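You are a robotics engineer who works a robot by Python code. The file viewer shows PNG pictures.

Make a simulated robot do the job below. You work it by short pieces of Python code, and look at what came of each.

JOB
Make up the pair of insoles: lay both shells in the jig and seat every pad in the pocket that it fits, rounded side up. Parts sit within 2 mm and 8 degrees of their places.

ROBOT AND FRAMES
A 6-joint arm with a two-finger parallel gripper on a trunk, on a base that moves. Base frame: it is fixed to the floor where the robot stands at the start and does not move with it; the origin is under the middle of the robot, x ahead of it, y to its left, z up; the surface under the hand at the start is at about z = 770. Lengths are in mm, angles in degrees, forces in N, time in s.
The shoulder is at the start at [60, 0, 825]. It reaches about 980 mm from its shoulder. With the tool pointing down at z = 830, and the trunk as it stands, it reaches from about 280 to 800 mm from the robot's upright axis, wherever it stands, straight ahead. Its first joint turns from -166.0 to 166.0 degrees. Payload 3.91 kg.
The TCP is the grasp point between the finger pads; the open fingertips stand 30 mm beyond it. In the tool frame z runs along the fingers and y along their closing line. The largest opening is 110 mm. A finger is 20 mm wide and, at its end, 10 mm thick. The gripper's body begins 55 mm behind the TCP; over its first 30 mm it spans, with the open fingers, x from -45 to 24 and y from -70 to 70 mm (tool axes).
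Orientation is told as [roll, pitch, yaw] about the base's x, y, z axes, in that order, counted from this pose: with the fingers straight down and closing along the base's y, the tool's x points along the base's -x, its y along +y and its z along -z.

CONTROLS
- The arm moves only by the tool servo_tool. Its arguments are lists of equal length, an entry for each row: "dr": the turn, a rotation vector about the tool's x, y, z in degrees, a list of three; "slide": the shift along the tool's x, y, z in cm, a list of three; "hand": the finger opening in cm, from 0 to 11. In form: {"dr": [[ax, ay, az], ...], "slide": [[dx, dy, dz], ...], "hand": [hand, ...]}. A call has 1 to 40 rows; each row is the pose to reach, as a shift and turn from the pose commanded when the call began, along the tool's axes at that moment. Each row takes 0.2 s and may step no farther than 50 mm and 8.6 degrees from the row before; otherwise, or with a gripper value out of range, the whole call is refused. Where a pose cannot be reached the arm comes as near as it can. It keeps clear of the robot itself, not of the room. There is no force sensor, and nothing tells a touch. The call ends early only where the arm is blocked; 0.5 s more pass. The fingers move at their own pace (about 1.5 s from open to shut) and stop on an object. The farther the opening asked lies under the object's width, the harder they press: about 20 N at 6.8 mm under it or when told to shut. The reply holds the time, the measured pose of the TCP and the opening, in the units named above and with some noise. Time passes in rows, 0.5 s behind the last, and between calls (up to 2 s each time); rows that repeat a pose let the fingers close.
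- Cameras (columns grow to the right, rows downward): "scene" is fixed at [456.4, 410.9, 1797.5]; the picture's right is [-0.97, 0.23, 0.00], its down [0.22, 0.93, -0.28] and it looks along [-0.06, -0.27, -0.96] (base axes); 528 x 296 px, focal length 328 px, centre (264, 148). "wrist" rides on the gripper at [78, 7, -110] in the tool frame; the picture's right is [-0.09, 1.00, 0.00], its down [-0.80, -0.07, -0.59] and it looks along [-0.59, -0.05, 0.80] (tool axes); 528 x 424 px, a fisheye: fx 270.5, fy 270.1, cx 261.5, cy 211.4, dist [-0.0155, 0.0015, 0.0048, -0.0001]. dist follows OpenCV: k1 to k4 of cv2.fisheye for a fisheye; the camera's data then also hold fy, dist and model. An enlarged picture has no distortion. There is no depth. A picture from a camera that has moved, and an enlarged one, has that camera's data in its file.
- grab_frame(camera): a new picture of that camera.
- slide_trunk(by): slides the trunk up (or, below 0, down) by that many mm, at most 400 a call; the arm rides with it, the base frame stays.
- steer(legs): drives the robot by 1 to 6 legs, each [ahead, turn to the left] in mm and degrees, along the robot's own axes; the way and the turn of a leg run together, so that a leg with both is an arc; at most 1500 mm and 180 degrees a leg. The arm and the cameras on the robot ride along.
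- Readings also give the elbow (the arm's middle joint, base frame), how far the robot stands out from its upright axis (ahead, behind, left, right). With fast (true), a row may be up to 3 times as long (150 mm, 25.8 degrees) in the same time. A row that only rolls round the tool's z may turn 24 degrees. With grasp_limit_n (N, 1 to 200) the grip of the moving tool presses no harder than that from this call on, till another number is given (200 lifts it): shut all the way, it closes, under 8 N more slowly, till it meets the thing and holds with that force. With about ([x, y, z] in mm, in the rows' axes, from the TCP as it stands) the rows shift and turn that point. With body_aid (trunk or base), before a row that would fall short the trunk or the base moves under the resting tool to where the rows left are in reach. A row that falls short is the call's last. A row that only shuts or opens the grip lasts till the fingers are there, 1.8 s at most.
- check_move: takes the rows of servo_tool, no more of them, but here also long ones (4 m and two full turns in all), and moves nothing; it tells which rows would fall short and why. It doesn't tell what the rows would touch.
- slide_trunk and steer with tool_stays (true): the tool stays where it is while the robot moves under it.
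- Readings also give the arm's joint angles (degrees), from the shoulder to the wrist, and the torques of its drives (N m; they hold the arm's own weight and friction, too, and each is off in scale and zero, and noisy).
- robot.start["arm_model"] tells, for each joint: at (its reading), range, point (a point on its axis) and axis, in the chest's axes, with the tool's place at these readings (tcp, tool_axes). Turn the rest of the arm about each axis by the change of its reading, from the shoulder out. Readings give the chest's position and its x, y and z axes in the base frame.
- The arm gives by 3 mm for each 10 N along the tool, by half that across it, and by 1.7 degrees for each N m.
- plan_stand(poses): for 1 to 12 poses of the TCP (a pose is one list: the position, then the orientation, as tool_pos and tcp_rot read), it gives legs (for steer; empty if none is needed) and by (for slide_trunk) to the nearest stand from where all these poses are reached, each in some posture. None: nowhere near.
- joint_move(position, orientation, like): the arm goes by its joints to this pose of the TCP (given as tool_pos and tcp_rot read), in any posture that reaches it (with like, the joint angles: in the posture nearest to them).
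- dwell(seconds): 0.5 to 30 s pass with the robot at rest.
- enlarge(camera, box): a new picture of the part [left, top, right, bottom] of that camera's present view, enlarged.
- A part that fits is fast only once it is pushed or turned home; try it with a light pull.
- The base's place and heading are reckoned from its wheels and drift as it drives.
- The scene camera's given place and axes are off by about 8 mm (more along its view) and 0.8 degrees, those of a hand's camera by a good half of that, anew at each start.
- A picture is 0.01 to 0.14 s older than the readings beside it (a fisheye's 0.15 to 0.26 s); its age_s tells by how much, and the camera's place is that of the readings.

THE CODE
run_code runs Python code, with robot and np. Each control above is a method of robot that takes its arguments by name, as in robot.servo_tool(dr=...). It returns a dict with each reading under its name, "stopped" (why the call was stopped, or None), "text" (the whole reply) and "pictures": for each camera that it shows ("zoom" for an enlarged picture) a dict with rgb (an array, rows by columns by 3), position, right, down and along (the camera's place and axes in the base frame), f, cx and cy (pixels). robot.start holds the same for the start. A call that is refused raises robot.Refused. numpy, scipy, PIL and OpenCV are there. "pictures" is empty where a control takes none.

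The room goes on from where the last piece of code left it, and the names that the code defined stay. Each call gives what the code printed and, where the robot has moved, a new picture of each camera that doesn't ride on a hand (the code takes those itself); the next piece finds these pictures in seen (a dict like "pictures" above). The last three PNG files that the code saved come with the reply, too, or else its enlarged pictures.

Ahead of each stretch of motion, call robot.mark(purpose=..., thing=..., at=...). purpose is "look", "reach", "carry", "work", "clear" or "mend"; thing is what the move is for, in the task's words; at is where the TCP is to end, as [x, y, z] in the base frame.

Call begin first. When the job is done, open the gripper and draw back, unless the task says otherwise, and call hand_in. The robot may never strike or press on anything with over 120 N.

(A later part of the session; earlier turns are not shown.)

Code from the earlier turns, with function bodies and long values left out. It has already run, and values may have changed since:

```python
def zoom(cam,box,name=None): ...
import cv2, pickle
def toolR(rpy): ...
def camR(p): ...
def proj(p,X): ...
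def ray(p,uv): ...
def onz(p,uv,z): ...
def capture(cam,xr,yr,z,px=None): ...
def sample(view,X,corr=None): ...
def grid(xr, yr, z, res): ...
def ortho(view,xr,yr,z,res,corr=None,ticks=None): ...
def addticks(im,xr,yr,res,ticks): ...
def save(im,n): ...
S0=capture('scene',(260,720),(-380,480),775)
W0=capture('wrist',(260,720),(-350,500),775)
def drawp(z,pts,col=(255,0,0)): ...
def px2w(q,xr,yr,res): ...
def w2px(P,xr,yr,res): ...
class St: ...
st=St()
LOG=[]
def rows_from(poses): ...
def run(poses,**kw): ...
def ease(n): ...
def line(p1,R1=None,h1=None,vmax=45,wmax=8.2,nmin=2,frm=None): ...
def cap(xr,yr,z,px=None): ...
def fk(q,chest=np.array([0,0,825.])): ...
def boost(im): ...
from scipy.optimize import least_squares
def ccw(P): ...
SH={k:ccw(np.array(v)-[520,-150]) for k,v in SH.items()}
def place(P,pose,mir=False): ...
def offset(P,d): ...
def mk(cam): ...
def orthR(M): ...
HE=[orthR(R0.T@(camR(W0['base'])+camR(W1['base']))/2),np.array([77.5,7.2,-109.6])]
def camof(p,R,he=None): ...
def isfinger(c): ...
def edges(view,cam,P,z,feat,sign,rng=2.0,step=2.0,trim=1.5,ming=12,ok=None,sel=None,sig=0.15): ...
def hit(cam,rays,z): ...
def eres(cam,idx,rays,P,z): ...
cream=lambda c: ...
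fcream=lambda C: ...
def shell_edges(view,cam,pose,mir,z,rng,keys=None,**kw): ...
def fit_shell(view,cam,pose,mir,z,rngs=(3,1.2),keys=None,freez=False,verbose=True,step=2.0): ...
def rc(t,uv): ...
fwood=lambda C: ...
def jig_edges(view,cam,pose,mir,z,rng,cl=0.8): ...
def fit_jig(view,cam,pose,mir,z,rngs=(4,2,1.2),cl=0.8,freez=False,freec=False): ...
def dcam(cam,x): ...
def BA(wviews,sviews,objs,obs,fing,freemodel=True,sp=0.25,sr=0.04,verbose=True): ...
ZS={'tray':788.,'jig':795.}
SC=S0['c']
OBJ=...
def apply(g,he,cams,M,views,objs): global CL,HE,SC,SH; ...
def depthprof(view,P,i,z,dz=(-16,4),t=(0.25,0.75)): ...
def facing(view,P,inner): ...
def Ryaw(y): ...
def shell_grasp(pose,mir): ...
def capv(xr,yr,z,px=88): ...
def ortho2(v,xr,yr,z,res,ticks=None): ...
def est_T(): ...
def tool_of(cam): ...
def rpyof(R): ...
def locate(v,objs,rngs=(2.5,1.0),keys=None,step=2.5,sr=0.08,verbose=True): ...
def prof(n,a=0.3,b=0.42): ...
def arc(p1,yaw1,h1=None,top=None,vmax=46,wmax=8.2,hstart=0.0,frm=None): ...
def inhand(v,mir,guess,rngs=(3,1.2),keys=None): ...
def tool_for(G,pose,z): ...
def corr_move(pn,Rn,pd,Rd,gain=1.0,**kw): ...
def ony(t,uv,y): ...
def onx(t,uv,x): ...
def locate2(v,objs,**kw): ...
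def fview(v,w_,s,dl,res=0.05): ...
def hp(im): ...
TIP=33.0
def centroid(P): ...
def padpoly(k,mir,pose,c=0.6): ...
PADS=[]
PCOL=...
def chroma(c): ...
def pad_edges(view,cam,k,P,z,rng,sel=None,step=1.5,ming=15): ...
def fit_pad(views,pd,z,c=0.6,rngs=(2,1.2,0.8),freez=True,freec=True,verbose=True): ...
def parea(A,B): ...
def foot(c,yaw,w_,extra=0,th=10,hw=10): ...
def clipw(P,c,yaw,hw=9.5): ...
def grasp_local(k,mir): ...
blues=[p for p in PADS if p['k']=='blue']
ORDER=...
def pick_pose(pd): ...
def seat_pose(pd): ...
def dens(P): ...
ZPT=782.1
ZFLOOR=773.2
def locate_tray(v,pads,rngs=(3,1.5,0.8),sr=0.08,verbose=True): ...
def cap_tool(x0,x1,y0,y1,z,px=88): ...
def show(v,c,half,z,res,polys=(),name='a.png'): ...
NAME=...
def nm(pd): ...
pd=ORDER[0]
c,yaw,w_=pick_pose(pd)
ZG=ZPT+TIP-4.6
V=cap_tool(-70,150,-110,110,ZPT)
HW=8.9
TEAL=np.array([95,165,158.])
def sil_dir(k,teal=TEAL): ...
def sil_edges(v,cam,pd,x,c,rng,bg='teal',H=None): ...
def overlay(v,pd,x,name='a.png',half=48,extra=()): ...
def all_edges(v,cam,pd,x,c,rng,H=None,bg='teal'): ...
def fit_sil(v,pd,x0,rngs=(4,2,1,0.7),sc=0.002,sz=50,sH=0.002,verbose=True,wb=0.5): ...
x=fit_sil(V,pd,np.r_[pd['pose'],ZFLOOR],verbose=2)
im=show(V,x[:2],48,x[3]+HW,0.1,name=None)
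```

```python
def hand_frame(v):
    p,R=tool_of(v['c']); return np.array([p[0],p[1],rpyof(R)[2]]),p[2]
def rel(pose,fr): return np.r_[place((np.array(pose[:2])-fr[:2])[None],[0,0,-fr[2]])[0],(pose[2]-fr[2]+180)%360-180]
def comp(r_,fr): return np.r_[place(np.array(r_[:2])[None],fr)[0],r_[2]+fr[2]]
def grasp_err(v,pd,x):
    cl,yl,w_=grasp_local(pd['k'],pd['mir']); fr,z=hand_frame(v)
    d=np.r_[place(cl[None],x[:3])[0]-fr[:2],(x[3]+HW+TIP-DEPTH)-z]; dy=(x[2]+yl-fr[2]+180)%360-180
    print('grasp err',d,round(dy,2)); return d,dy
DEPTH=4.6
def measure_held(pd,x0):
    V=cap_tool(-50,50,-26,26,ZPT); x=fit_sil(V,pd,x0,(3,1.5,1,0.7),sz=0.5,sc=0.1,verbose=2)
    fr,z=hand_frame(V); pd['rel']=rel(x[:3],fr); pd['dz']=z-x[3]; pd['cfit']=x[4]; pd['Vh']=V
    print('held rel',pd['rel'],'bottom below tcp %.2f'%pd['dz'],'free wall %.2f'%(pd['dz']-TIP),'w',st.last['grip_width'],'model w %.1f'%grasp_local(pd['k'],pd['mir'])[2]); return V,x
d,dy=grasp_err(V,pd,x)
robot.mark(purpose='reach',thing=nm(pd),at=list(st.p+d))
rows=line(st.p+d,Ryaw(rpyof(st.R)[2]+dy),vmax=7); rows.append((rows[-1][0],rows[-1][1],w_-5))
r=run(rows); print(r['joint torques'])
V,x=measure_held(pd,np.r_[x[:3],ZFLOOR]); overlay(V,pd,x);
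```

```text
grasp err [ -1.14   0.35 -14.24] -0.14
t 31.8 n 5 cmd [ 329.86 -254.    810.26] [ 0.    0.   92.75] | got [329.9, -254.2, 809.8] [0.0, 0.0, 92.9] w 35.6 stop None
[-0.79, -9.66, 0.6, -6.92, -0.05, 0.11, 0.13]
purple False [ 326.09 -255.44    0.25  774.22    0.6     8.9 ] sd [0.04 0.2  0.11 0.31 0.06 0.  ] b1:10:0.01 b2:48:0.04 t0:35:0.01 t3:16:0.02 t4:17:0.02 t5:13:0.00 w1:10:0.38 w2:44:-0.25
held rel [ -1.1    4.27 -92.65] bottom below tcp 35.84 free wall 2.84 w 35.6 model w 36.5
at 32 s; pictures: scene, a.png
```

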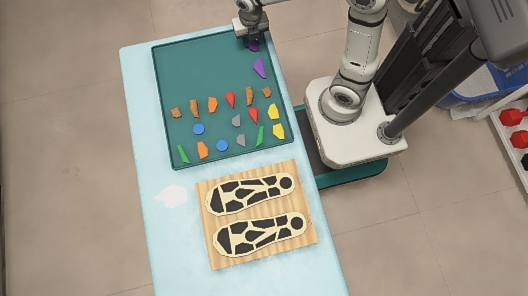

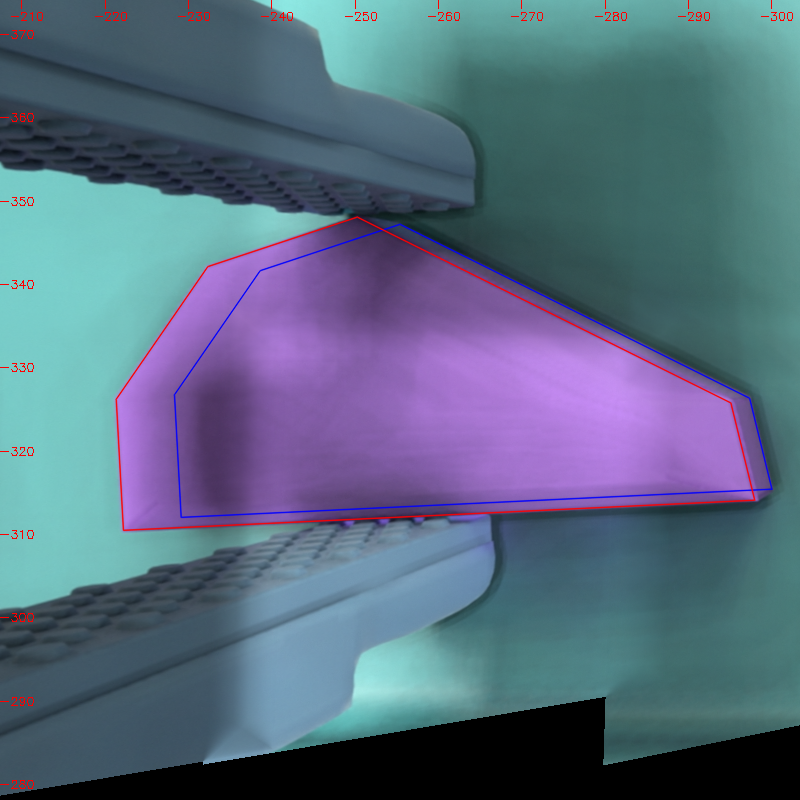

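```python
def target_tool(pd):
    s=seat_pose(pd); yaw=s[2]-pd['rel'][2]; return np.r_[s[:2]-place(pd['rel'][None,:2],[0,0,yaw])[0],yaw]
def loc_jig(v,verbose=True,rngs=(3,1.5,0.8),sr=0.08,own=None):
    T=v['T']; x=np.zeros(6)
    def cam(x): Rt,pt=dcam((T[1],T[0]),x); return camof(pt,Rt)
    for rng in rngs:
        c=cam(x); obs=[]
        for n in('R','L'):
            o=OBJ[n]; z=ZS['seat']
            for k in SH:
                P=place(SH[k],o['pose'],o['mir']); s,L=facing({'c':c},P,k!='out')
                filled=any(p['k']==k and p['mir']==o['mir'] and p['in']=='shell' for p in PADS)
                if k=='out': E=edges(v,c,P,z,lambda C:C[...,2],1,rng,step=2.5,ok=lambda a,b:cream2(a)&~isfinger(b)&(b[...,2]<0.75*a[...,2]),sel=list(np.where(s>0.1)[0]))
                elif not filled: E=edges(v,c,P,z,fcream,-1,rng,step=2,ok=lambda a,b:cream2(b)&dark(a,b))
                else: continue
                if len(E[0])>3: obs.append((E[0],E[1],offset(P,0.04 if k=='out' else -0.04),z,n+k))
        def f(x):
            c=cam(x); rr=np.concatenate([eres(c,*o[:4]) for o in obs])/0.3; a=0.25 if rng<2 else 2
            return np.r_[np.sign(rr)*np.sqrt(a*np.log1p(rr**2/a)),x[:3]/[sr,sr,0.3],x[3:]/[3,3,2]]
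        s=least_squares(f,x); x=s.x
    v['c']=cam(x); p,Rt=tool_of(v['c']); rr=[eres(v['c'],*o[:4]) for o in obs]
    if verbose: print('jig loc',p,rpyof(Rt),'-cmd',p-v['cmd'][0],'n',{o[4]:(len(a),round(float(np.median(a)),2)) for o,a in zip(obs,rr)} if verbose==2 else sum(map(len,rr)),'mad %.3f'%np.median(abs(np.concatenate(rr))),'sd',np.sqrt(np.diag(np.linalg.inv(s.jac.T@s.jac)))[2:])
    return p,Rt
def cream2(c): return (c[...,0]>110)&(c[...,0]>=c[...,1]-3)&(c[...,1]>0.8*c[...,0])&(c[...,2]>0.55*c[...,0])&(c[...,2]<=c[...,1]+2)
def dark(a,b): return (a[...,0]<0.8*b[...,0])&(a[...,0]>=a[...,2]-8)&(a[...,0]>=a[...,1]-6)&(a[...,1]>=a[...,2]-5)
def held_pose(v,pd):
    fr,z=hand_frame(v); return np.r_[comp(pd['rel'],fr),z-pd['dz']]
def pocket(pd): o=OBJ['L' if pd['mir'] else 'R']; return place(SH[pd['k']],o['pose'],pd['mir'])
def show_place(v,pd,name='a.png',x=None,half=48):
    x=held_pose(v,pd) if x is None else x; cam=v['c']; zs=ZS['seat']; P=padpoly(pd['k'],pd['mir'],x[:3],pd['cfit'])
    pr=lambda z:cam[1][:2]+(P-cam[1][:2])*(cam[1][2]-zs)/(cam[1][2]-z)
    return show(v,x[:2],half,zs,0.12,[(pr(x[3]),(0,0,255)),(pr(x[3]+HW),(255,0,0)),(pocket(pd),(0,255,0))],name)
tt=target_tool(pd); zh=ZS['seat']+3+pd['dz']; print(tt,zh)
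robot.mark(purpose='carry',thing=nm(pd),at=[tt[0],tt[1],ZS['seat']+TIP+0.3])
r=run(arc([tt[0]-0.3,tt[1]-0.8,zh],tt[2],top=870)); print(r['joint torques'])
V=cap_tool(-70,80,-130,130,ZS['seat']); print(len(V['tiles'])); loc_jig(V,2)
r=robot.dwell(seconds=0.5); st.last=r; print(r['time'],r['tool_pos'])
V=cap_tool(-70,80,-130,130,ZS['seat']); loc_jig(V,2); print(held_pose(V,pd),seat_pose(pd))
show_place(V,pd); save(V['base']['rgb'],'b.png')
```

```text
[569.66 261.07  93.16] 831.7902819211157
t 35.9 n 19 cmd [569.36 260.27 831.79] [ 0.    0.   93.16] | got [570.3, 260.4, 831.7] [0.1, 0.1, 93.2] w 35.5 stop None
[-1.07, -19.4, 0.43, -7.83, -0.09, 0.06, 0.12]
18
jig loc [572.03 259.45 832.46] [ 0.07  0.11 93.25] -cmd [ 2.66 -0.82  0.67] n {'Rout': (54, 0.02), 'Rscork': (55, -0.03), 'Rgrey': (52, -0.02), 'Rlcork': (83, 0.0), 'Rgreen': (82, 0.02), 'Rred': (74, 0.01), 'Ryellow': (40, 0.06), 'Rorange': (69, 0.06), 'Rpurple': (19, 0.26), 'Lout': (45, 0.19), 'Lblue': (26, -0.03), 'Lscork': (14, -0.02), 'Lyellow': (5, 0.03), 'Lpurple': (6, 0.08)} mad 0.050 sd [0.02 0.06 0.05 0.08]
36.4 [570.2, 260.2, 831.8]
jig loc [571.82 259.8  831.73] [ 0.05  0.09 93.27] -cmd [ 2.46 -0.46 -0.06] n {'Rout': (53, 0.02), 'Rscork': (55, -0.02), 'Rgrey': (51, -0.02), 'Rlcork': (83, -0.0), 'Rgreen': (82, 0.02), 'Rred': (74, 0.01), 'Ryellow': (40, 0.06), 'Rorange': (69, 0.07), 'Rpurple': (22, 0.25), 'Lout': (42, 0.17), 'Lblue': (26, 0.01), 'Lscork': (14, -0.01), 'Lyellow': (5, 0.03), 'Lpurple': (5, 0.42)} mad 0.049 sd [0.02 0.06 0.05 0.08]
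[567.62 258.46   0.62 795.89] [565.46 259.74   0.51]
at 36 s; pictures: scene, a.png, b.png
```

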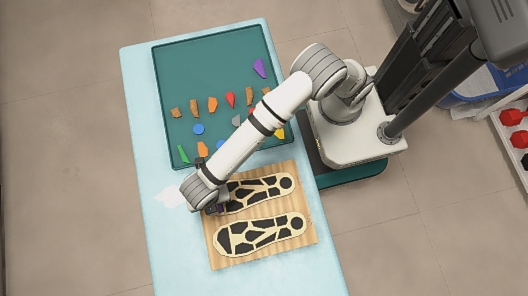

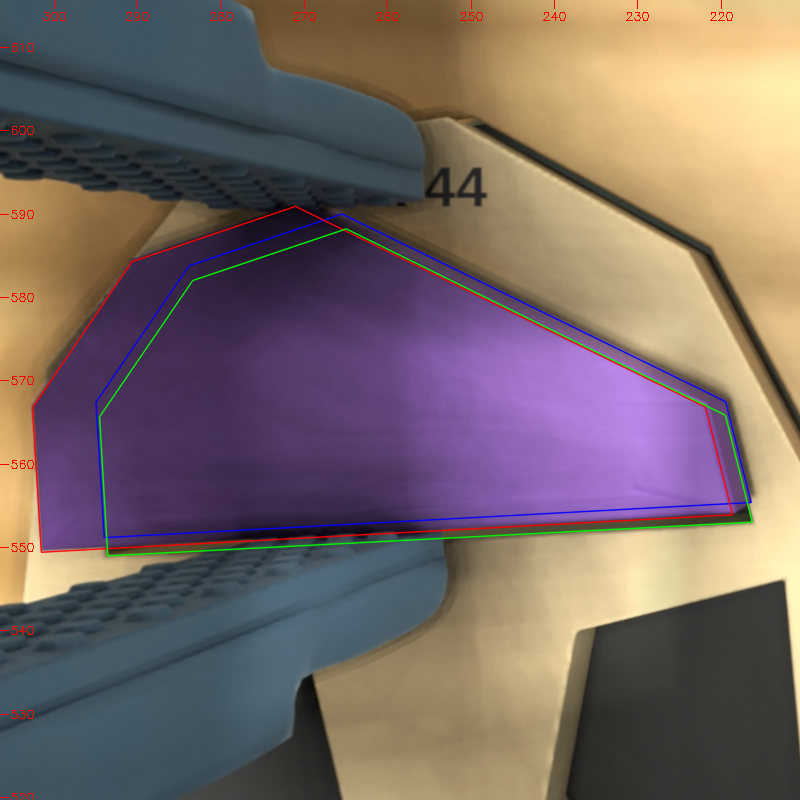

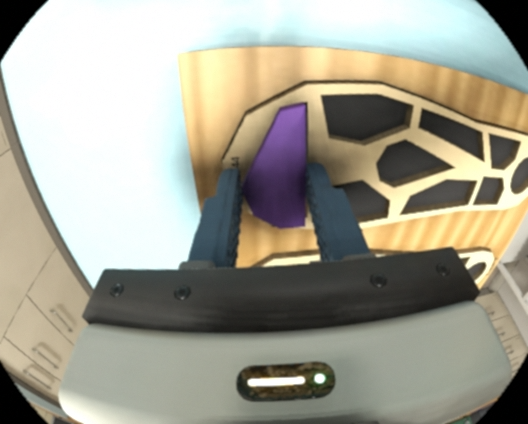

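```python
def loc_jig(v,pd,verbose=True,rngs=(3,1.5,0.8),sr=0.08,skip=True):
    T=v['T']; x=np.zeros(6); own='L' if pd['mir'] else 'R'
    def cam(x): Rt,pt=dcam((T[1],T[0]),x); return camof(pt,Rt)
    for rng in rngs:
        c=cam(x); obs=[]
        for n in('R','L'):
            o=OBJ[n]; z=ZS['seat']
            for k in SH:
                P=place(SH[k],o['pose'],o['mir']); s,L=facing({'c':c},P,k!='out')
                filled=any(p['k']==k and p['mir']==o['mir'] and (p['in']=='shell' or p is pd) for p in PADS)
                if k=='out': E=edges(v,c,P,z,lambda C:C[...,2],1,rng,step=2.5,ok=lambda a,b:cream2(a)&~isfinger(b)&(b[...,2]<0.75*a[...,2]),sel=list(np.where(s>0.1)[0]))
                elif not filled: E=edges(v,c,P,z,fcream,-1,rng,step=2,ok=lambda a,b:cream2(b)&dark(a,b))
                else: continue
                if len(E[0])>3: obs.append((E[0],E[1],offset(P,0.04 if k=='out' else -0.04),z,n+k,(1 if n==own else WOTHER)*(0.5 if k=='out' else 1)))
        wt=np.concatenate([np.full(len(o[0]),o[5]) for o in obs])
        def f(x):
            c=cam(x); rr=np.concatenate([eres(c,*o[:4]) for o in obs])/0.3; a=0.25 if rng<2 else 2
            return np.r_[wt*np.sign(rr)*np.sqrt(a*np.log1p(rr**2/a)),x[:3]/[sr,sr,0.3],x[3:]/[3,3,2]]
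        s=least_squares(f,x); x=s.x
    v['c']=cam(x); p,Rt=tool_of(v['c']); rr=[eres(v['c'],*o[:4]) for o in obs]; v['sd']=np.sqrt(np.diag(np.linalg.inv(s.jac.T@s.jac)))[2:]
    if verbose: print('jig loc',p,rpyof(Rt),'-cmd',p-v['cmd'][0],'n',{o[4]:(len(a),round(float(np.median(a)),2)) for o,a in zip(obs,rr)} if verbose==2 else sum(map(len,rr)),'mad %.3f'%np.median(abs(np.concatenate(rr))),'sd',v['sd'])
    return p,Rt
WOTHER=0.3
def place_err(v,pd):
    x=held_pose(v,pd); tt=target_tool(pd); fr,z=hand_frame(v); d=tt-fr; d[2]=(d[2]+180)%360-180
    print('  to go',d,'pad bottom above rim %.2f'%(x[3]-ZS['seat']),'tips above rim %.2f'%(z-TIP-ZS['seat'])); return d,x[3]-ZS['seat']
loc_jig(V,pd); d,gap=place_err(V,pd)
p1=st.p+[d[0],d[1],1.0-gap]; R1=Ryaw(rpyof(st.R)[2]+d[2])
r=run([(p1,R1,st.hand)]*3); print(r['joint torques'])
V=cap_tool(-70,80,-130,130,ZS['seat']); loc_jig(V,pd); d,gap=place_err(V,pd)
show_place(V,pd);
```

```text
jig loc [571.71 259.92 831.64] [ 0.05  0.12 93.3 ] -cmd [ 2.35 -0.35 -0.15] n 599 mad 0.042 sd [0.02 0.07 0.07 0.13]
  to go [-2.05  1.15 -0.14] pad bottom above rim 2.85 tips above rim 5.69
t 37.2 n 3 cmd [567.31 261.42 829.94] [ 0.    0.   93.03] | got [568.6, 260.7, 830.2] [0.1, 0.1, 93.3] w 35.5 stop None
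[-0.27, -19.19, 0.27, -7.92, 0.03, 0.14, 0.05]
jig loc [570.12 261.6  830.05] [ 0.03  0.12 93.32] -cmd [2.8  0.18 0.11] n 599 mad 0.037 sd [0.02 0.07 0.07 0.13]
  to go [-0.45 -0.53 -0.16] pad bottom above rim 1.26 tips above rim 4.10
at 37 s; pictures: scene, a.png
```

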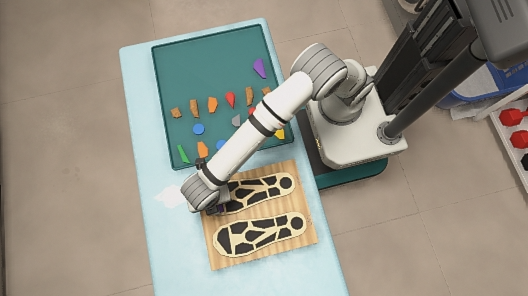

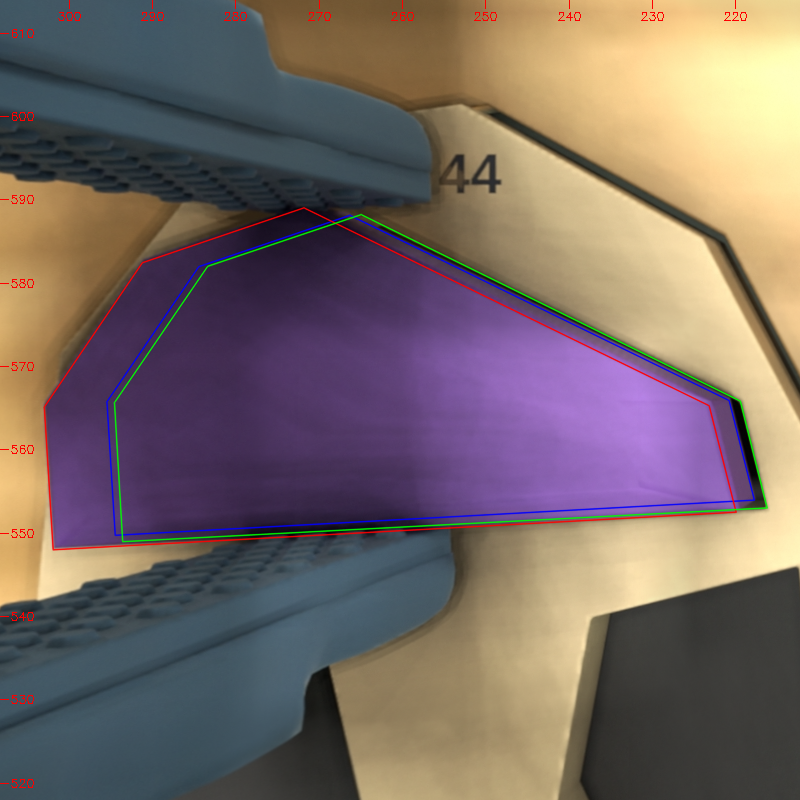

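```python
def insert(pd,V,gain=0.85,clear=0.4):
    d,gap=place_err(V,pd); fr,z=hand_frame(V); dz=ZS['seat']+TIP+clear-z; R1=Ryaw(rpyof(st.R)[2]+d[2]); p=st.p+[d[0]*gain,d[1]*gain,0]
    t0=np.array(st.last['joint torques'])
    r=run([(p+[0,0,-max(0,gap-1.0)],R1,st.hand),(p+[0,0,(dz-max(0,gap-1.0))/2],R1,st.hand),(p+[0,0,dz],R1,st.hand),(p+[0,0,dz],R1,st.hand)]); print('dtau',np.array(r['joint torques'])-t0)
    V=cap_tool(-70,80,-110,110,ZS['seat']); loc_jig(V,pd); d,gap=place_err(V,pd); return V,d,gap
V,d,gap=insert(pd,V); show_place(V,pd);
```

```text
to go [-0.45 -0.53 -0.16] pad bottom above rim 1.26 tips above rim 4.10
t 38.1 n 4 cmd [566.93 260.97 826.24] [ 0.    0.   92.86] | got [566.2, 262.1, 826.6] [0.2, 0.1, 92.8] w 35.5 stop None
dtau [-0.48  0.62  0.1   0.13 -0.11 -0.11  0.06]
jig loc [569.23 260.8  827.39] [ 0.08  0.12 92.83] -cmd [ 2.3  -0.17  1.15] n 568 mad 0.037 sd [0.02 0.07 0.07 0.13]
  to go [0.44 0.27 0.33] pad bottom above rim -1.40 tips above rim 1.44
at 38 s; pictures: scene, a.png
```

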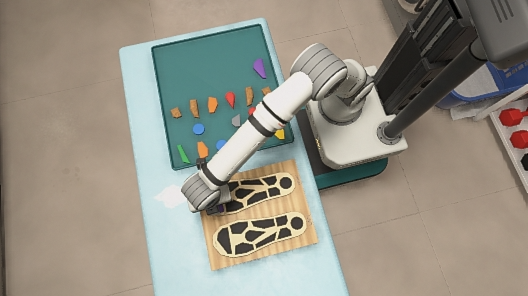

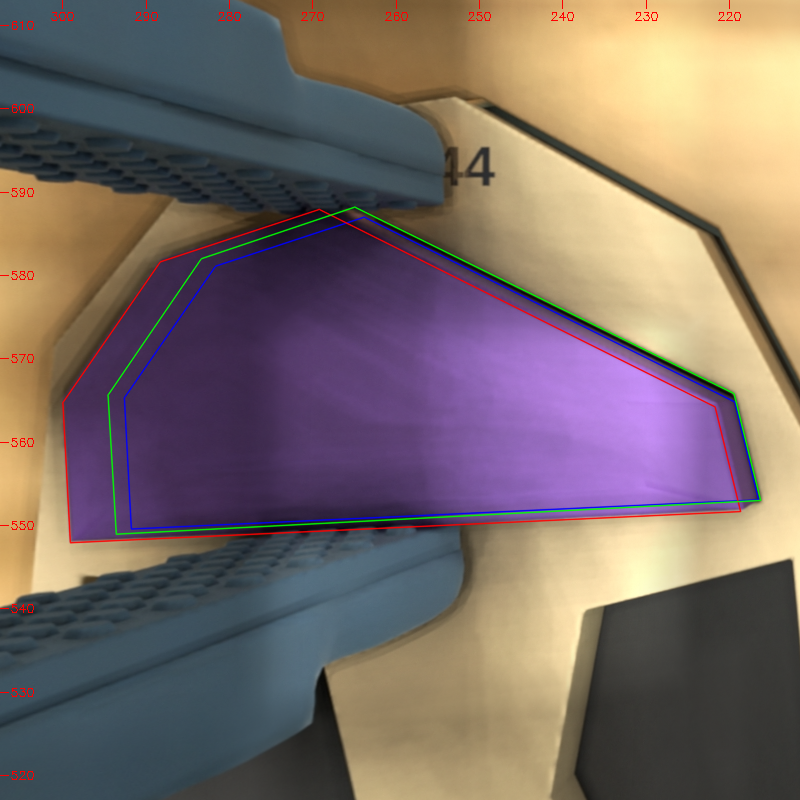

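```python
def seated_fit(v,pd,x0,verbose=True,freec=False):
    """top-of-wall edges of a pad lying in the shell"""
    k=pd['k']; cam=v['c']; x=np.r_[x0[:4],pd.get('cfit',0.6)]; pc=chroma(PCOL[k])
    for rng in(2.0,1.0,0.6):
        P=padpoly(k,pd['mir'],x[:3],x[4]); s,L=facing(v,P,False); lim={'red':-0.5,'lcork':-0.45}.get(k,-1.05)
        def feat(C): cin=C[:,:8].mean(1,keepdims=True); return -np.linalg.norm(C-cin,axis=-1)/1.3
        ok=lambda a,b:(np.linalg.norm(chroma(a)-pc,axis=-1)<0.2)&~(isfinger(b)&(k not in('blue','purple')))&~(isfinger(a)&(k not in('blue','purple')))
        E=edges(v,cam,P,x[3]+HW,feat,1,rng,ok=ok,sel=list(np.where(s>lim)[0]),step=1.0,ming=12)
        c0=pd.get('cfit',0.6)
        f=lambda q:np.r_[eres(cam,E[0],E[1],padpoly(k,pd['mir'],q[:3],q[4]),q[3]+HW),(q[4]-c0)*(0.5 if freec else 20),0.01*(q[3]-x0[3])]
        s_=least_squares(f,x,loss='cauchy',f_scale=0.15); x=s_.x
    e=x[:3]-seat_pose(pd)
    if verbose: print('seated',nm(pd),'off',e,'bottom above pocket floor %.2f'%(x[3]-(ZS['seat']-7.5)),'c %.2f'%x[4],'n',len(E[0]),'mad %.3f'%np.median(abs(s_.fun)))
    return x
def release(pd):
    w_=grasp_local(pd['k'],pd['mir'])[2]
    robot.mark(purpose='clear',thing=nm(pd),at=list(st.p))
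    r=run([(st.p,st.R,w_+5)]*2)
    V=cap_tool(-70,80,-110,110,ZS['seat']); loc_jig(V,pd)
    x=seated_fit(V,pd,np.r_[seat_pose(pd),ZS['seat']-7.5]); show_place(V,pd,x=x); pd['in']='shell'; pd['Vs']=V; return V,x
V,x=release(pd)
```

```text
t 38.9 n 2 cmd [566.93 260.97 826.24] [ 0.    0.   92.86] | got [566.7, 260.4, 827.1] [0.2, 0.1, 92.8] w 41.7 stop None
jig loc [569.16 260.36 826.34] [ 0.09  0.12 92.85] -cmd [ 2.23 -0.61  0.11] n 570 mad 0.042 sd [0.03 0.06 0.07 0.13]
seated right toe pad off [-0.08 -0.58  0.11] bottom above pocket floor 0.86 c 0.60 n 170 mad 0.040
at 39 s; pictures: scene, a.png
```

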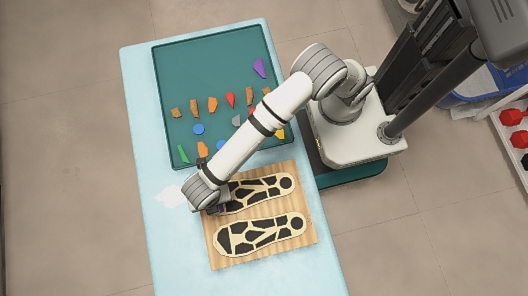

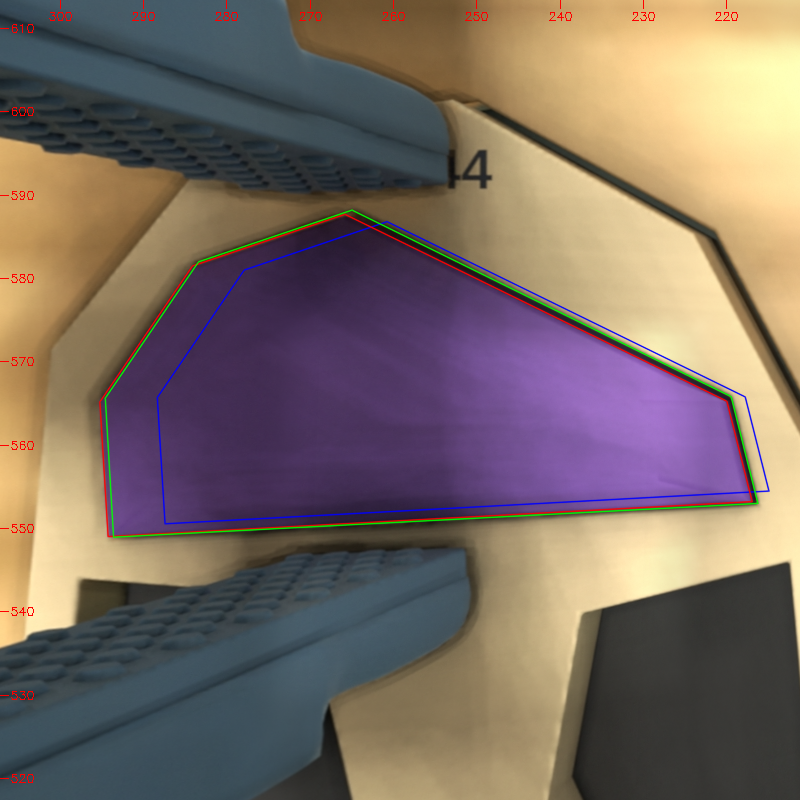

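```python
def press(pd,V,dome=1.5,F=15,wid=10):
    fr,z=hand_frame(V); off=st.p-np.r_[fr[:2],z]; s=seat_pose(pd); zc=ZS['seat']-7.5+HW+dome+TIP
    cl,yl,w_=grasp_local(pd['k'],pd['mir']); u=np.array([np.cos(np.radians(fr[2])),np.sin(np.radians(fr[2]))])
    c=fr[:2]+u*((s[:2]-fr[:2])@u); top=np.r_[c,zc+3]+off; low=np.r_[c,zc-0.3*F]+off; t0=np.array(st.last['joint torques'])
    robot.mark(purpose='work',thing=nm(pd),at=list(np.r_[c,zc]+off))
    up=np.r_[st.p[:2],top[2]]
    r=run([(up,st.R,st.hand),(top,st.R,wid),(top,st.R,wid),(top,st.R,wid),((top+low)/2,st.R,wid),(low,st.R,wid),(low,st.R,wid)])
    dt=np.array(r['joint torques'])-t0; print('press dtau',dt,'F~%.1f'%(dt[1]/np.hypot(st.p[0]-60,st.p[1])*1000))
    V=cap_tool(-70,80,-110,110,ZS['seat']); loc_jig(V,pd); fr,z=hand_frame(V); print('tips above rim %.2f'%(z-TIP-ZS['seat']))
    x=seated_fit(V,pd,np.r_[seat_pose(pd),ZS['seat']-7.5]); show_place(V,pd,x=x); return V,x
seated_fit(V,pd,np.r_[seat_pose(pd),ZS['seat']-7.5],freec=True)
V2,x=press(pd,V)
```

```text
seated right toe pad off [-0.08 -0.73  0.11] bottom above pocket floor 1.11 c 0.64 n 169 mad 0.029
t 40.8 n 7 cmd [566.95 260.53 824.24] [ 0.    0.   92.86] | got [568.0, 261.1, 830.8] [-0.2, -0.1, 92.7] w 9.2 stop None
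press dtau [ 0.61  7.71  0.23  4.78  0.11 -0.4  -0.06] F~13.5
jig loc [569.6  260.34 831.67] [-0.13 -0.04 92.84] -cmd [ 2.65 -0.19  7.42] n 631 mad 0.046 sd [0.02 0.06 0.07 0.12]
tips above rim 5.72
seated right toe pad off [-0.44 -0.65 -0.05] bottom above pocket floor 0.93 c 0.60 n 103 mad 0.027
at 41 s; pictures: scene, a.png
```

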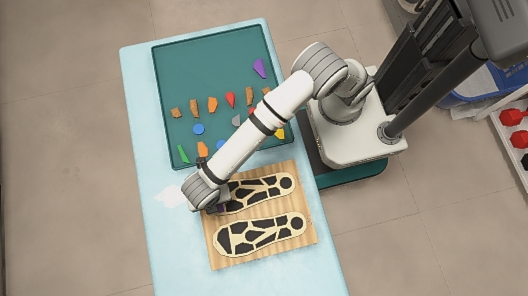

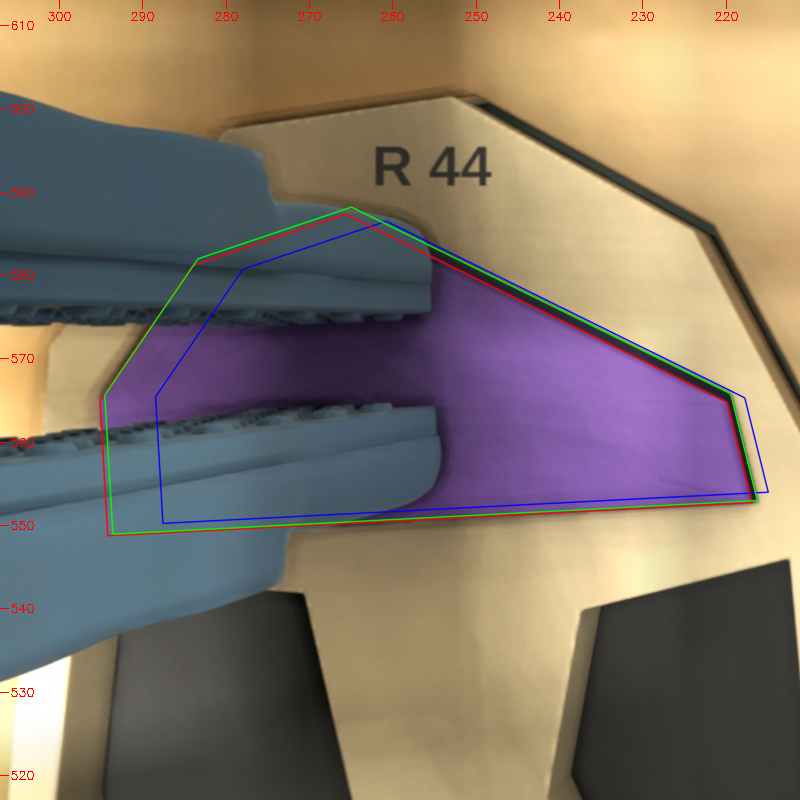

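```python
t0=np.array(LOG[-2][5]); p=st.p+[0,0,-8]
r=run([(st.p+[0,0,-4],st.R,st.hand),(p,st.R,st.hand),(p,st.R,st.hand)])
dt=np.array(r['joint torques'])-t0; print('press dtau',dt,'F~%.1f'%(dt[1]/np.hypot(st.p[0]-60,st.p[1])*1000))
V3=cap_tool(-70,80,-110,110,ZS['seat']); loc_jig(V3,pd); fr,z=hand_frame(V3); print('tips above rim %.2f'%(z-TIP-ZS['seat']))
x=seated_fit(V3,pd,np.r_[seat_pose(pd),ZS['seat']-7.5]); show_place(V3,pd,x=x)
for k in('yellow','orange','red','lcork','green'):
    P=place(SH[k],OBJ['R']['pose']); s,L=facing(V,P,True)
    for i in np.where((s>0.4)&(L>18))[0]: print(k,i,round(s[i],2),[(float(a),b) for a,b in depthprof(V,P,i,ZS['seat']) if b>15])
```

```text
t 41.5 n 3 cmd [566.95 260.53 816.24] [ 0.    0.   92.86] | got [567.6, 261.0, 830.7] [-0.5, -0.1, 92.9] w 8.6 stop None
press dtau [-0.46 16.78  0.07 10.94  0.36  0.1   0.  ] F~29.4
jig loc [569.32 260.24 831.68] [-0.47 -0.13 92.84] -cmd [ 2.37 -0.29 15.43] n 629 mad 0.041 sd [0.02 0.06 0.07 0.12]
tips above rim 5.73
seated right toe pad off [-0.37 -0.58 -0.02] bottom above pocket floor 0.79 c 0.60 n 104 mad 0.049
yellow 0 0.85 [(-0.0, 198), (-7.2, 39), (-7.9, 33)]
yellow 5 0.75 []
orange 1 0.51 [(-0.2, 138), (-7.5, 114), (-8.6, 18)]
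red 1 0.75 [(-0.0, 226), (-7.4, 55), (-8.2, 31)]
lcork 0 1.1 [(3.8, 34), (-0.0, 324), (-5.8, 16), (-7.1, 32), (-7.8, 61)]
lcork 4 0.82 [(-0.0, 271), (-7.2, 35), (-8.0, 34)]
green 1 0.77 [(-0.0, 287), (-7.3, 35), (-8.0, 37)]
at 42 s; pictures: scene, a.png
```

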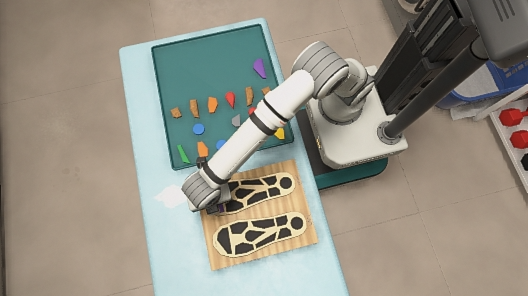

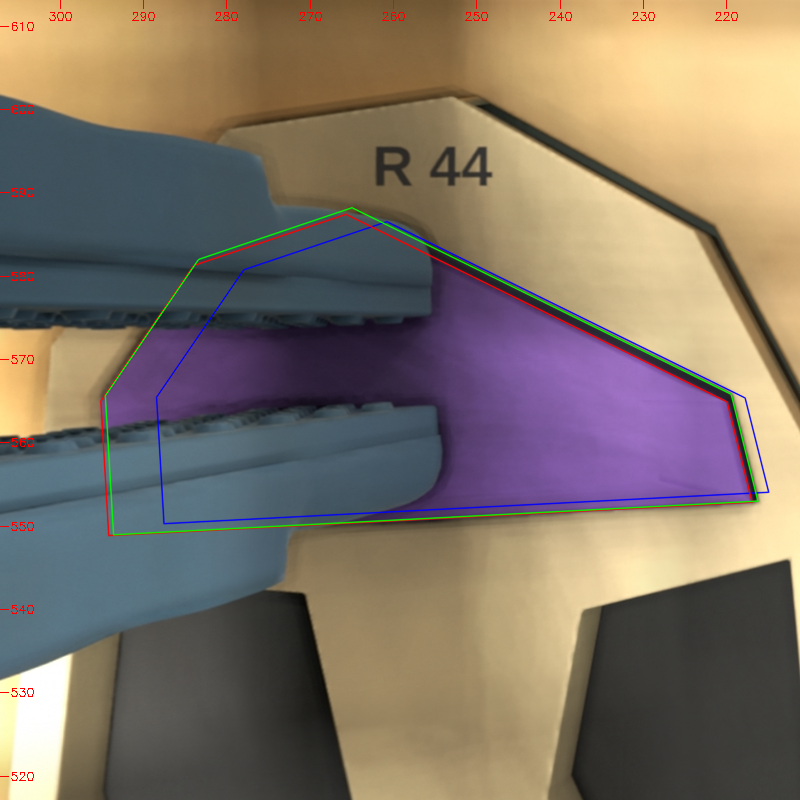

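```python
robot.mark(purpose='work',thing=nm(pd),at=[568.5,261.5,828])
p=np.r_[st.p[:2],828.0]
r=run([(np.r_[st.p[:2],823],st.R,st.hand),(p+[0.8,0.6,0],st.R,st.hand),(p+[1.7,1.3,0],st.R,st.hand),(p+[1.7,1.3,0],st.R,st.hand)]); print(r['joint torques'])
V3=cap_tool(-70,80,-110,110,ZS['seat']); loc_jig(V3,pd); fr,z=hand_frame(V3); print('tips above rim %.2f'%(z-TIP-ZS['seat']))
x=seated_fit(V3,pd,np.r_[seat_pose(pd),ZS['seat']-7.5]); show_place(V3,pd,x=x);
```

```text
t 42.4 n 4 cmd [568.65 261.83 828.  ] [ 0.    0.   92.86] | got [568.6, 260.3, 832.0] [0.0, 0.0, 92.8] w 9.2 stop None
[-0.91, -14.27, 0.25, -5.54, 0.03, -0.52, 0.1]
jig loc [570.05 260.52 831.67] [-0.04 -0.01 92.84] -cmd [ 1.4  -1.32  3.67] n 636 mad 0.042 sd [0.02 0.06 0.07 0.12]
tips above rim 5.72
seated right toe pad off [-0.03 -0.5   0.12] bottom above pocket floor 1.04 c 0.60 n 105 mad 0.025
at 42 s; pictures: scene, a.png
```

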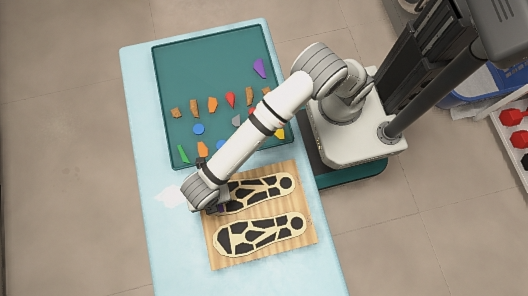

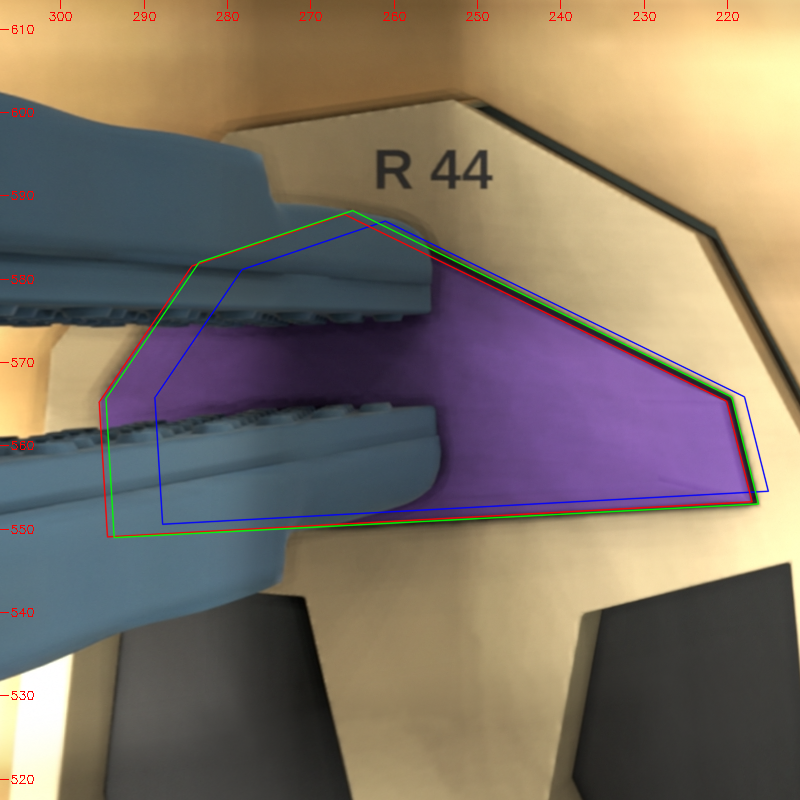

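```python
for q in PADS: q['c']=0.5
HW=9.0; ZFLOOR=773.2; PD=7.2
fit_sil(pd['Vh'],pd,np.r_[326.09,-255.44,0.25,773.5],(1.5,1,0.7),sz=5,sc=0.01,verbose=2)
HE[1]=HE[1]+[1.6,0,0]
BT=np.array([1.3,0.5,-0.2]); BJ=np.array([2.35,1.2,0.1])
def boff(p): return BJ if p[1]>170 else BT
def est_T():
    r=st.last; p=0.5*st.p+0.2*np.array(r['tool_pos'])+0.3*fk(r['joint angles'])+boff(st.p); return (p,toolR(r['tcp_rot']))
DEPTH=4.6
def go_pick(pd,margin=9,top=868):
    c,yaw,w_=pick_pose(pd); zg=ZFLOOR+HW+TIP-DEPTH; p=np.r_[c,zg]-BT
    robot.mark(purpose='reach',thing=nm(pd),at=list(p))
    rows=arc(p,yaw,w_+margin,top=top,hstart=0.05); r=run(rows+[rows[-1]])
    V=cap_tool(-52,52,-30,30,ZPT); x=fit_sil(V,pd,np.r_[pd['pose'],ZFLOOR],(3,1.5,1,0.7),sz=0.5,sc=0.07,verbose=2)
    print('   pad - expected',x[:4]-np.r_[pd['pose'],ZFLOOR]); d,dy=grasp_err(V,pd,x); pd['Vp']=V; pd['xp']=x
    return V,x,d,dy
def close_on(pd,x,d,dy,under=5):
    w_=grasp_local(pd['k'],pd['mir'])[2]; d=np.array(d); d[:2]*=(np.linalg.norm(d[:2])>1.2); d[2]*=abs(d[2])>0.6; dy=dy if abs(dy)>1 else 0
    p=st.p+d; R1=Ryaw(rpyof(st.R)[2]+dy); rows=[(p,R1,st.hand)] if (d.any() or dy) else []
    r=run(rows+[(p,R1,w_-under)]*2)
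    V=cap_tool(-52,52,-26,26,ZPT); x=fit_sil(V,pd,np.r_[x[:3],ZFLOOR],(3,1.5,1,0.7),sz=0.5,sc=0.07,verbose=2)
    fr,z=hand_frame(V); pd['rel']=rel(x[:3],fr); pd['dz']=z-x[3]; pd['cfit']=x[4]; pd['Vh']=V; pd['in']='hand'
    print('held rel',pd['rel'],'free wall %.2f'%(pd['dz']-TIP),'w',st.last['grip_width'],'model w %.1f'%w_); return V,x
pd=ORDER[1]
V,x,d,dy=go_pick(pd); overlay(V,pd,x,'a.png')
if np.linalg.norm(d)<3.5 and abs(dy)<3:
    V,x=close_on(pd,x,d,dy); overlay(V,pd,x,'b.png')
S3=capture('scene',(310,610),(195,440),793); S3['c']=SC
for n in('R','L'): fit_shell(S3,SC,OBJ[n]['pose'],OBJ[n]['mir'],ZS['seat'],(1.5,1),keys=['blue','scork','grey','lcork','green','red','yellow','orange']); print(OBJ[n]['pose'])
```

```text
purple False [ 326.07 -255.25    0.26  773.78    0.5     9.  ] sd [0.04 0.15 0.12 0.19 0.01 0.  ] b1:10:-0.02 b2:48:-0.03 t0:35:-0.05 t3:17:-0.01 t4:17:0.01 t5:14:0.01 w1:10:0.38 w2:44:-0.30
t 46.1 n 18 cmd [ 330.1  -157.76  810.8 ] [ 0.    0.   86.72] | got [329.0, -156.8, 810.6] [-0.1, 0.1, 86.6] w 45.0 stop None
purple True [ 326.96 -154.56   -0.99  772.91    0.56    9.  ] sd [0.06 0.15 0.16 0.25 0.05 0.  ] b0:17:-0.39 b1:17:-0.13 b5:13:-0.59 t2:48:-0.02 t3:10:0.01 t4:49:-0.03 w0:8:-0.65 w5:13:0.01
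   pad - expected [-0.43  0.39 -0.2  -0.29]
grasp err [-0.26 -0.02 -0.43] -0.07
t 47.1 n 2 cmd [ 330.1  -157.76  810.8 ] [ 0.    0.   86.72] | got [329.2, -156.9, 810.4] [-0.1, 0.1, 86.6] w 35.7 stop None
purple True [ 327.48 -155.51   -1.37  773.66    0.51    9.  ] sd [0.07 0.15 0.17 0.25 0.05 0.  ] b0:17:-0.34 b1:17:-0.07 b5:14:-0.56 t2:47:-0.03 t3:10:0.03 t4:32:-0.04 w0:13:0.19 w5:14:0.02
held rel [  1.18   3.95 -87.97] free wall 4.04 w 35.7 model w 36.5
shell [459.14 256.31   0.44 792.95] n 541 mad 0.072
[459.35 256.3    0.51]
shell [459.17 377.53  -0.8  792.95] n 541 mad 0.059
[459.1  377.8   -0.77]
at 47 s; pictures: scene, a.png, b.png
```

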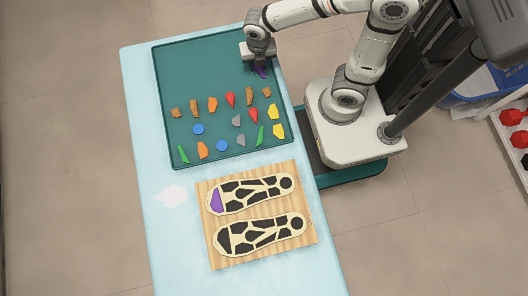

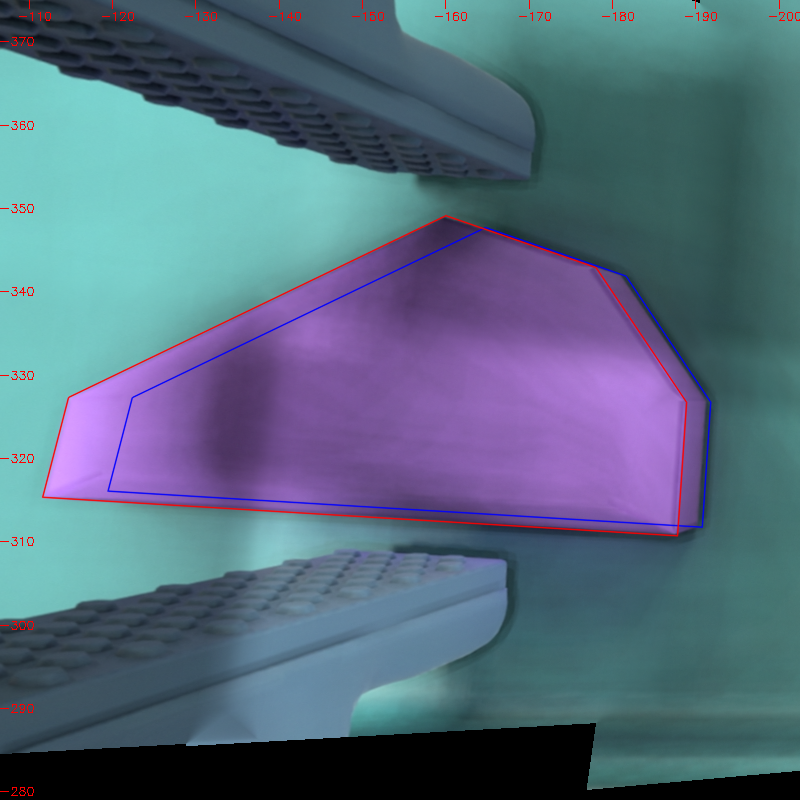

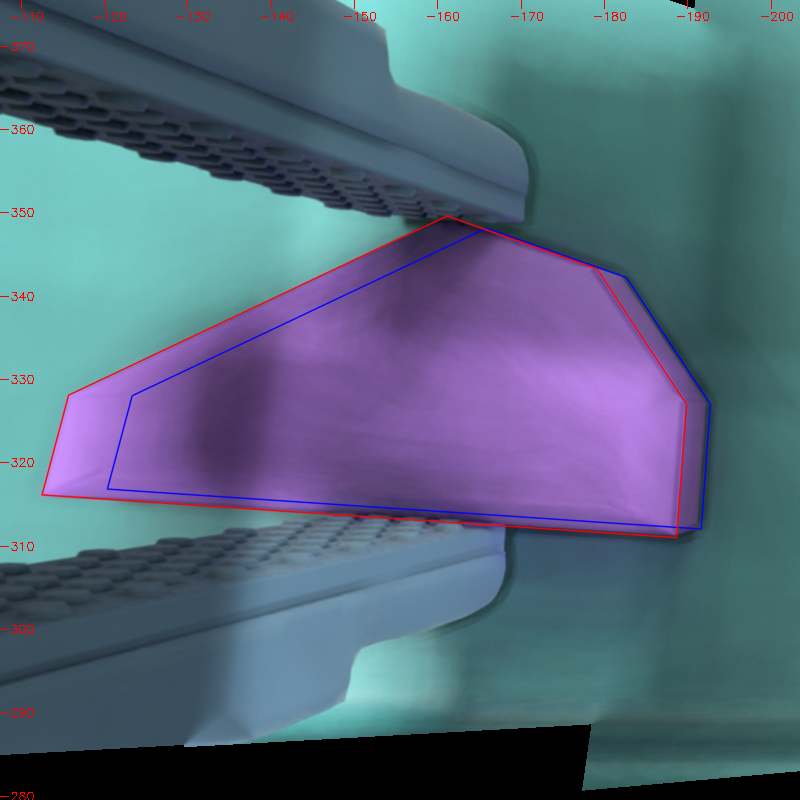

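```python
def fit_sil(v,pd,x0,rngs=(3,1.5,1,0.7),sc=0.07,sz=0.5,sH=0.002,verbose=2,wb=1.0,ww=0.0):
    x=np.r_[x0[:4],pd['c'],HW]; cam=v['c']
    for rng in rngs:
        E=all_edges(v,cam,pd,x,x[4],rng,x[5])
        def f(q):
            P=padpoly(pd['k'],pd['mir'],q[:3],q[4]); R_=[]
            for i,r_,t in E:
                if not len(i): continue
                rr=eres(cam,i,r_,P,q[3]+(0 if t=='b' else q[5])); a=0.2 if rng<1.5 else 0.6
                cnt=np.bincount(i)[i]; R_.append(np.sign(rr)*a*np.sqrt(np.log1p((rr/a)**2))/0.06/np.sqrt(np.maximum(cnt,8))*dict(b=wb,t=1,w=ww)[t])
            return np.concatenate(R_+[[(q[3]-x0[3])/sz,(q[4]-pd['c'])/sc,(q[5]-HW)/sH]])
        s=least_squares(f,x); x=s.x
    if verbose:
        P=padpoly(pd['k'],pd['mir'],x[:3],x[4]); per=[]
        for i,r_,t in E:
            if not len(i): continue
            rr=eres(cam,i,r_,P,x[3]+(0 if t=='b' else x[5]))
            for j in sorted(set(i)): per.append('%s%d:%d:%.2f'%(t,j,(i==j).sum(),np.median(rr[i==j])))
        print(pd['k'],pd['mir'],x,'sd',np.sqrt(np.diag(np.linalg.pinv(s.jac.T@s.jac)))[:5],' '.join(per) if verbose==2 else '')
    return x
x=fit_sil(V,pd,np.r_[x[:3],ZFLOOR]); fit_sil(V,pd,np.r_[x[:3],ZFLOOR],sz=5,sc=0.5); fit_sil(V,pd,np.r_[x[:3],ZFLOOR],sz=5,sc=0.5,sH=2)
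fit_sil(ORDER[0]['Vh'],ORDER[0],np.r_[326.09,-255.44,0.25,773.2]); fit_sil(ORDER[0]['Vh'],ORDER[0],np.r_[326.09,-255.44,0.25,773.2],sz=5,sc=.5)
im=show(V,[325,-182],17,x[3]+HW,0.04,name=None); save(boost(im//2+im//8),'a.png')
```

```text
purple True [ 327.57 -154.77   -1.05  772.97    0.53    9.  ] sd [0.05 0.14 0.13 0.24 0.05] b0:17:0.02 b1:17:0.05 b5:14:-0.04 t2:47:-0.08 t3:10:0.01 t4:33:-0.01 w0:17:-0.27 w5:14:0.53
purple True [ 327.58 -154.82   -1.02  773.07    0.56    9.  ] sd [0.05 0.23 0.15 0.41 0.09] b0:17:0.02 b1:17:0.05 b5:13:-0.04 t2:47:-0.07 t3:10:0.01 t4:33:0.01 w0:17:-0.27 w5:13:0.53
purple True [ 327.55 -155.2    -1.08  774.1     0.6     8.41] sd [0.05 0.44 0.16 1.12 0.1 ] b0:17:0.04 b1:16:0.01 b5:13:-0.04 t2:47:-0.03 t3:10:0.01 t4:33:0.00 w0:17:-0.39 w5:13:0.35
purple False [ 326.07 -255.17    0.29  773.68    0.51    9.  ] sd [0.04 0.14 0.1  0.23 0.05] b1:10:0.03 b2:48:-0.02 t0:35:-0.03 t3:17:-0.01 t4:17:0.01 t5:14:0.02 w1:10:0.42 w2:44:-0.29
purple False [ 326.09 -255.33    0.28  773.97    0.56    9.  ] sd [0.04 0.21 0.11 0.36 0.08] b1:10:0.00 b2:48:0.00 t0:36:-0.01 t3:17:0.01 t4:17:0.01 t5:13:-0.00 w1:10:0.40 w2:44:-0.26
at 47 s; pictures: a.png
```

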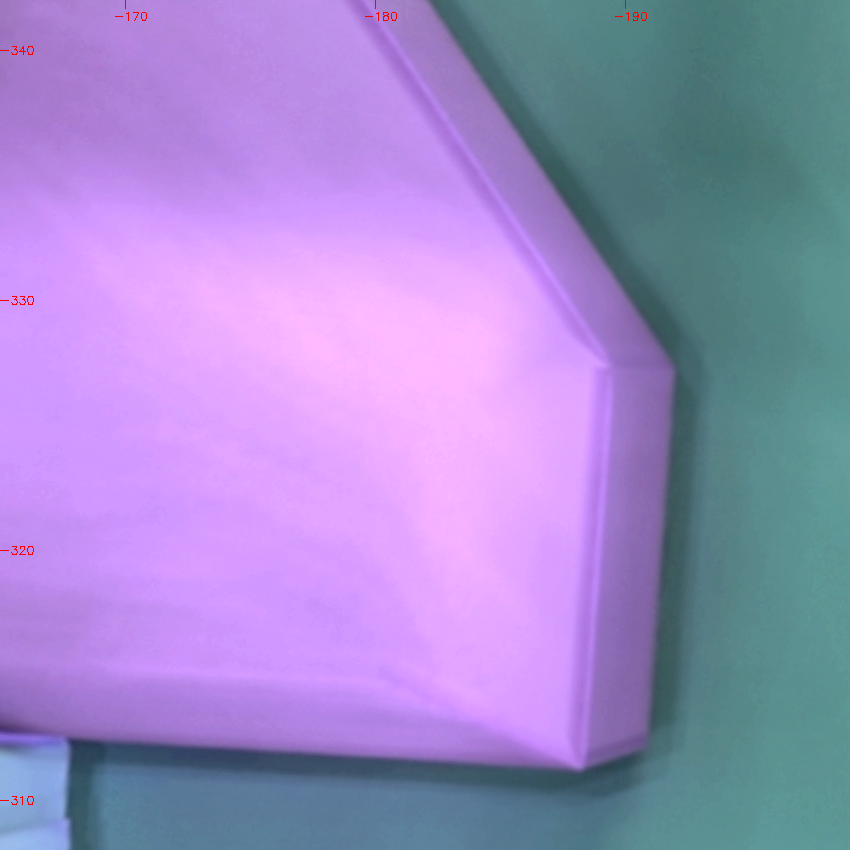

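```python
def set_held(pd,V,x):
    fr,z=hand_frame(V); pd['rel']=rel(x[:3],fr); pd['dz']=z-x[3]; pd['cfit']=x[4]; print('held rel',pd['rel'],'free wall %.2f'%(pd['dz']-TIP))
set_held(pd,V,x)
OBJ['R']['pose']=np.array([459.25,256.3,0.47]); OBJ['L']['pose']=np.array([459.14,377.65,-0.79])
OFFS=[]
def carry(pd,gap=2.5,top=868):
    tt=target_tool(pd); p=np.r_[tt[:2],ZS['seat']+gap+pd['dz']]-BJ
    robot.mark(purpose='carry',thing=nm(pd),at=[p[0],p[1],ZS['seat']+TIP+0.4])
    rows=arc(p,tt[2],top=top); r=run(rows+[rows[-1]]*2)
    V=cap_tool(-70,80,-120,120,ZS['seat']); pn,Rn=loc_jig(V,pd); OFFS.append((st.p.copy(),tt[2],pn-st.p)); d,g_=place_err(V,pd); show_place(V,pd)
    return V,d,g_
V,d,gap=carry(pd)
```

```text
held rel [  1.93   3.9  -87.65] free wall 4.73
t 51.4 n 21 cmd [566.67 370.35 833.08] [ 0.    0.   86.86] | got [567.1, 370.6, 833.3] [-0.1, 0.1, 86.6] w 35.7 stop None
jig loc [568.44 372.19 832.76] [-0.15  0.11 86.65] -cmd [ 1.77  1.84 -0.32] n 621 mad 0.047 sd [0.03 0.06 0.08 0.14]
  to go [ 0.58 -0.64  0.2 ] pad bottom above rim 2.08 tips above rim 6.81
at 51 s; pictures: scene, a.png
```

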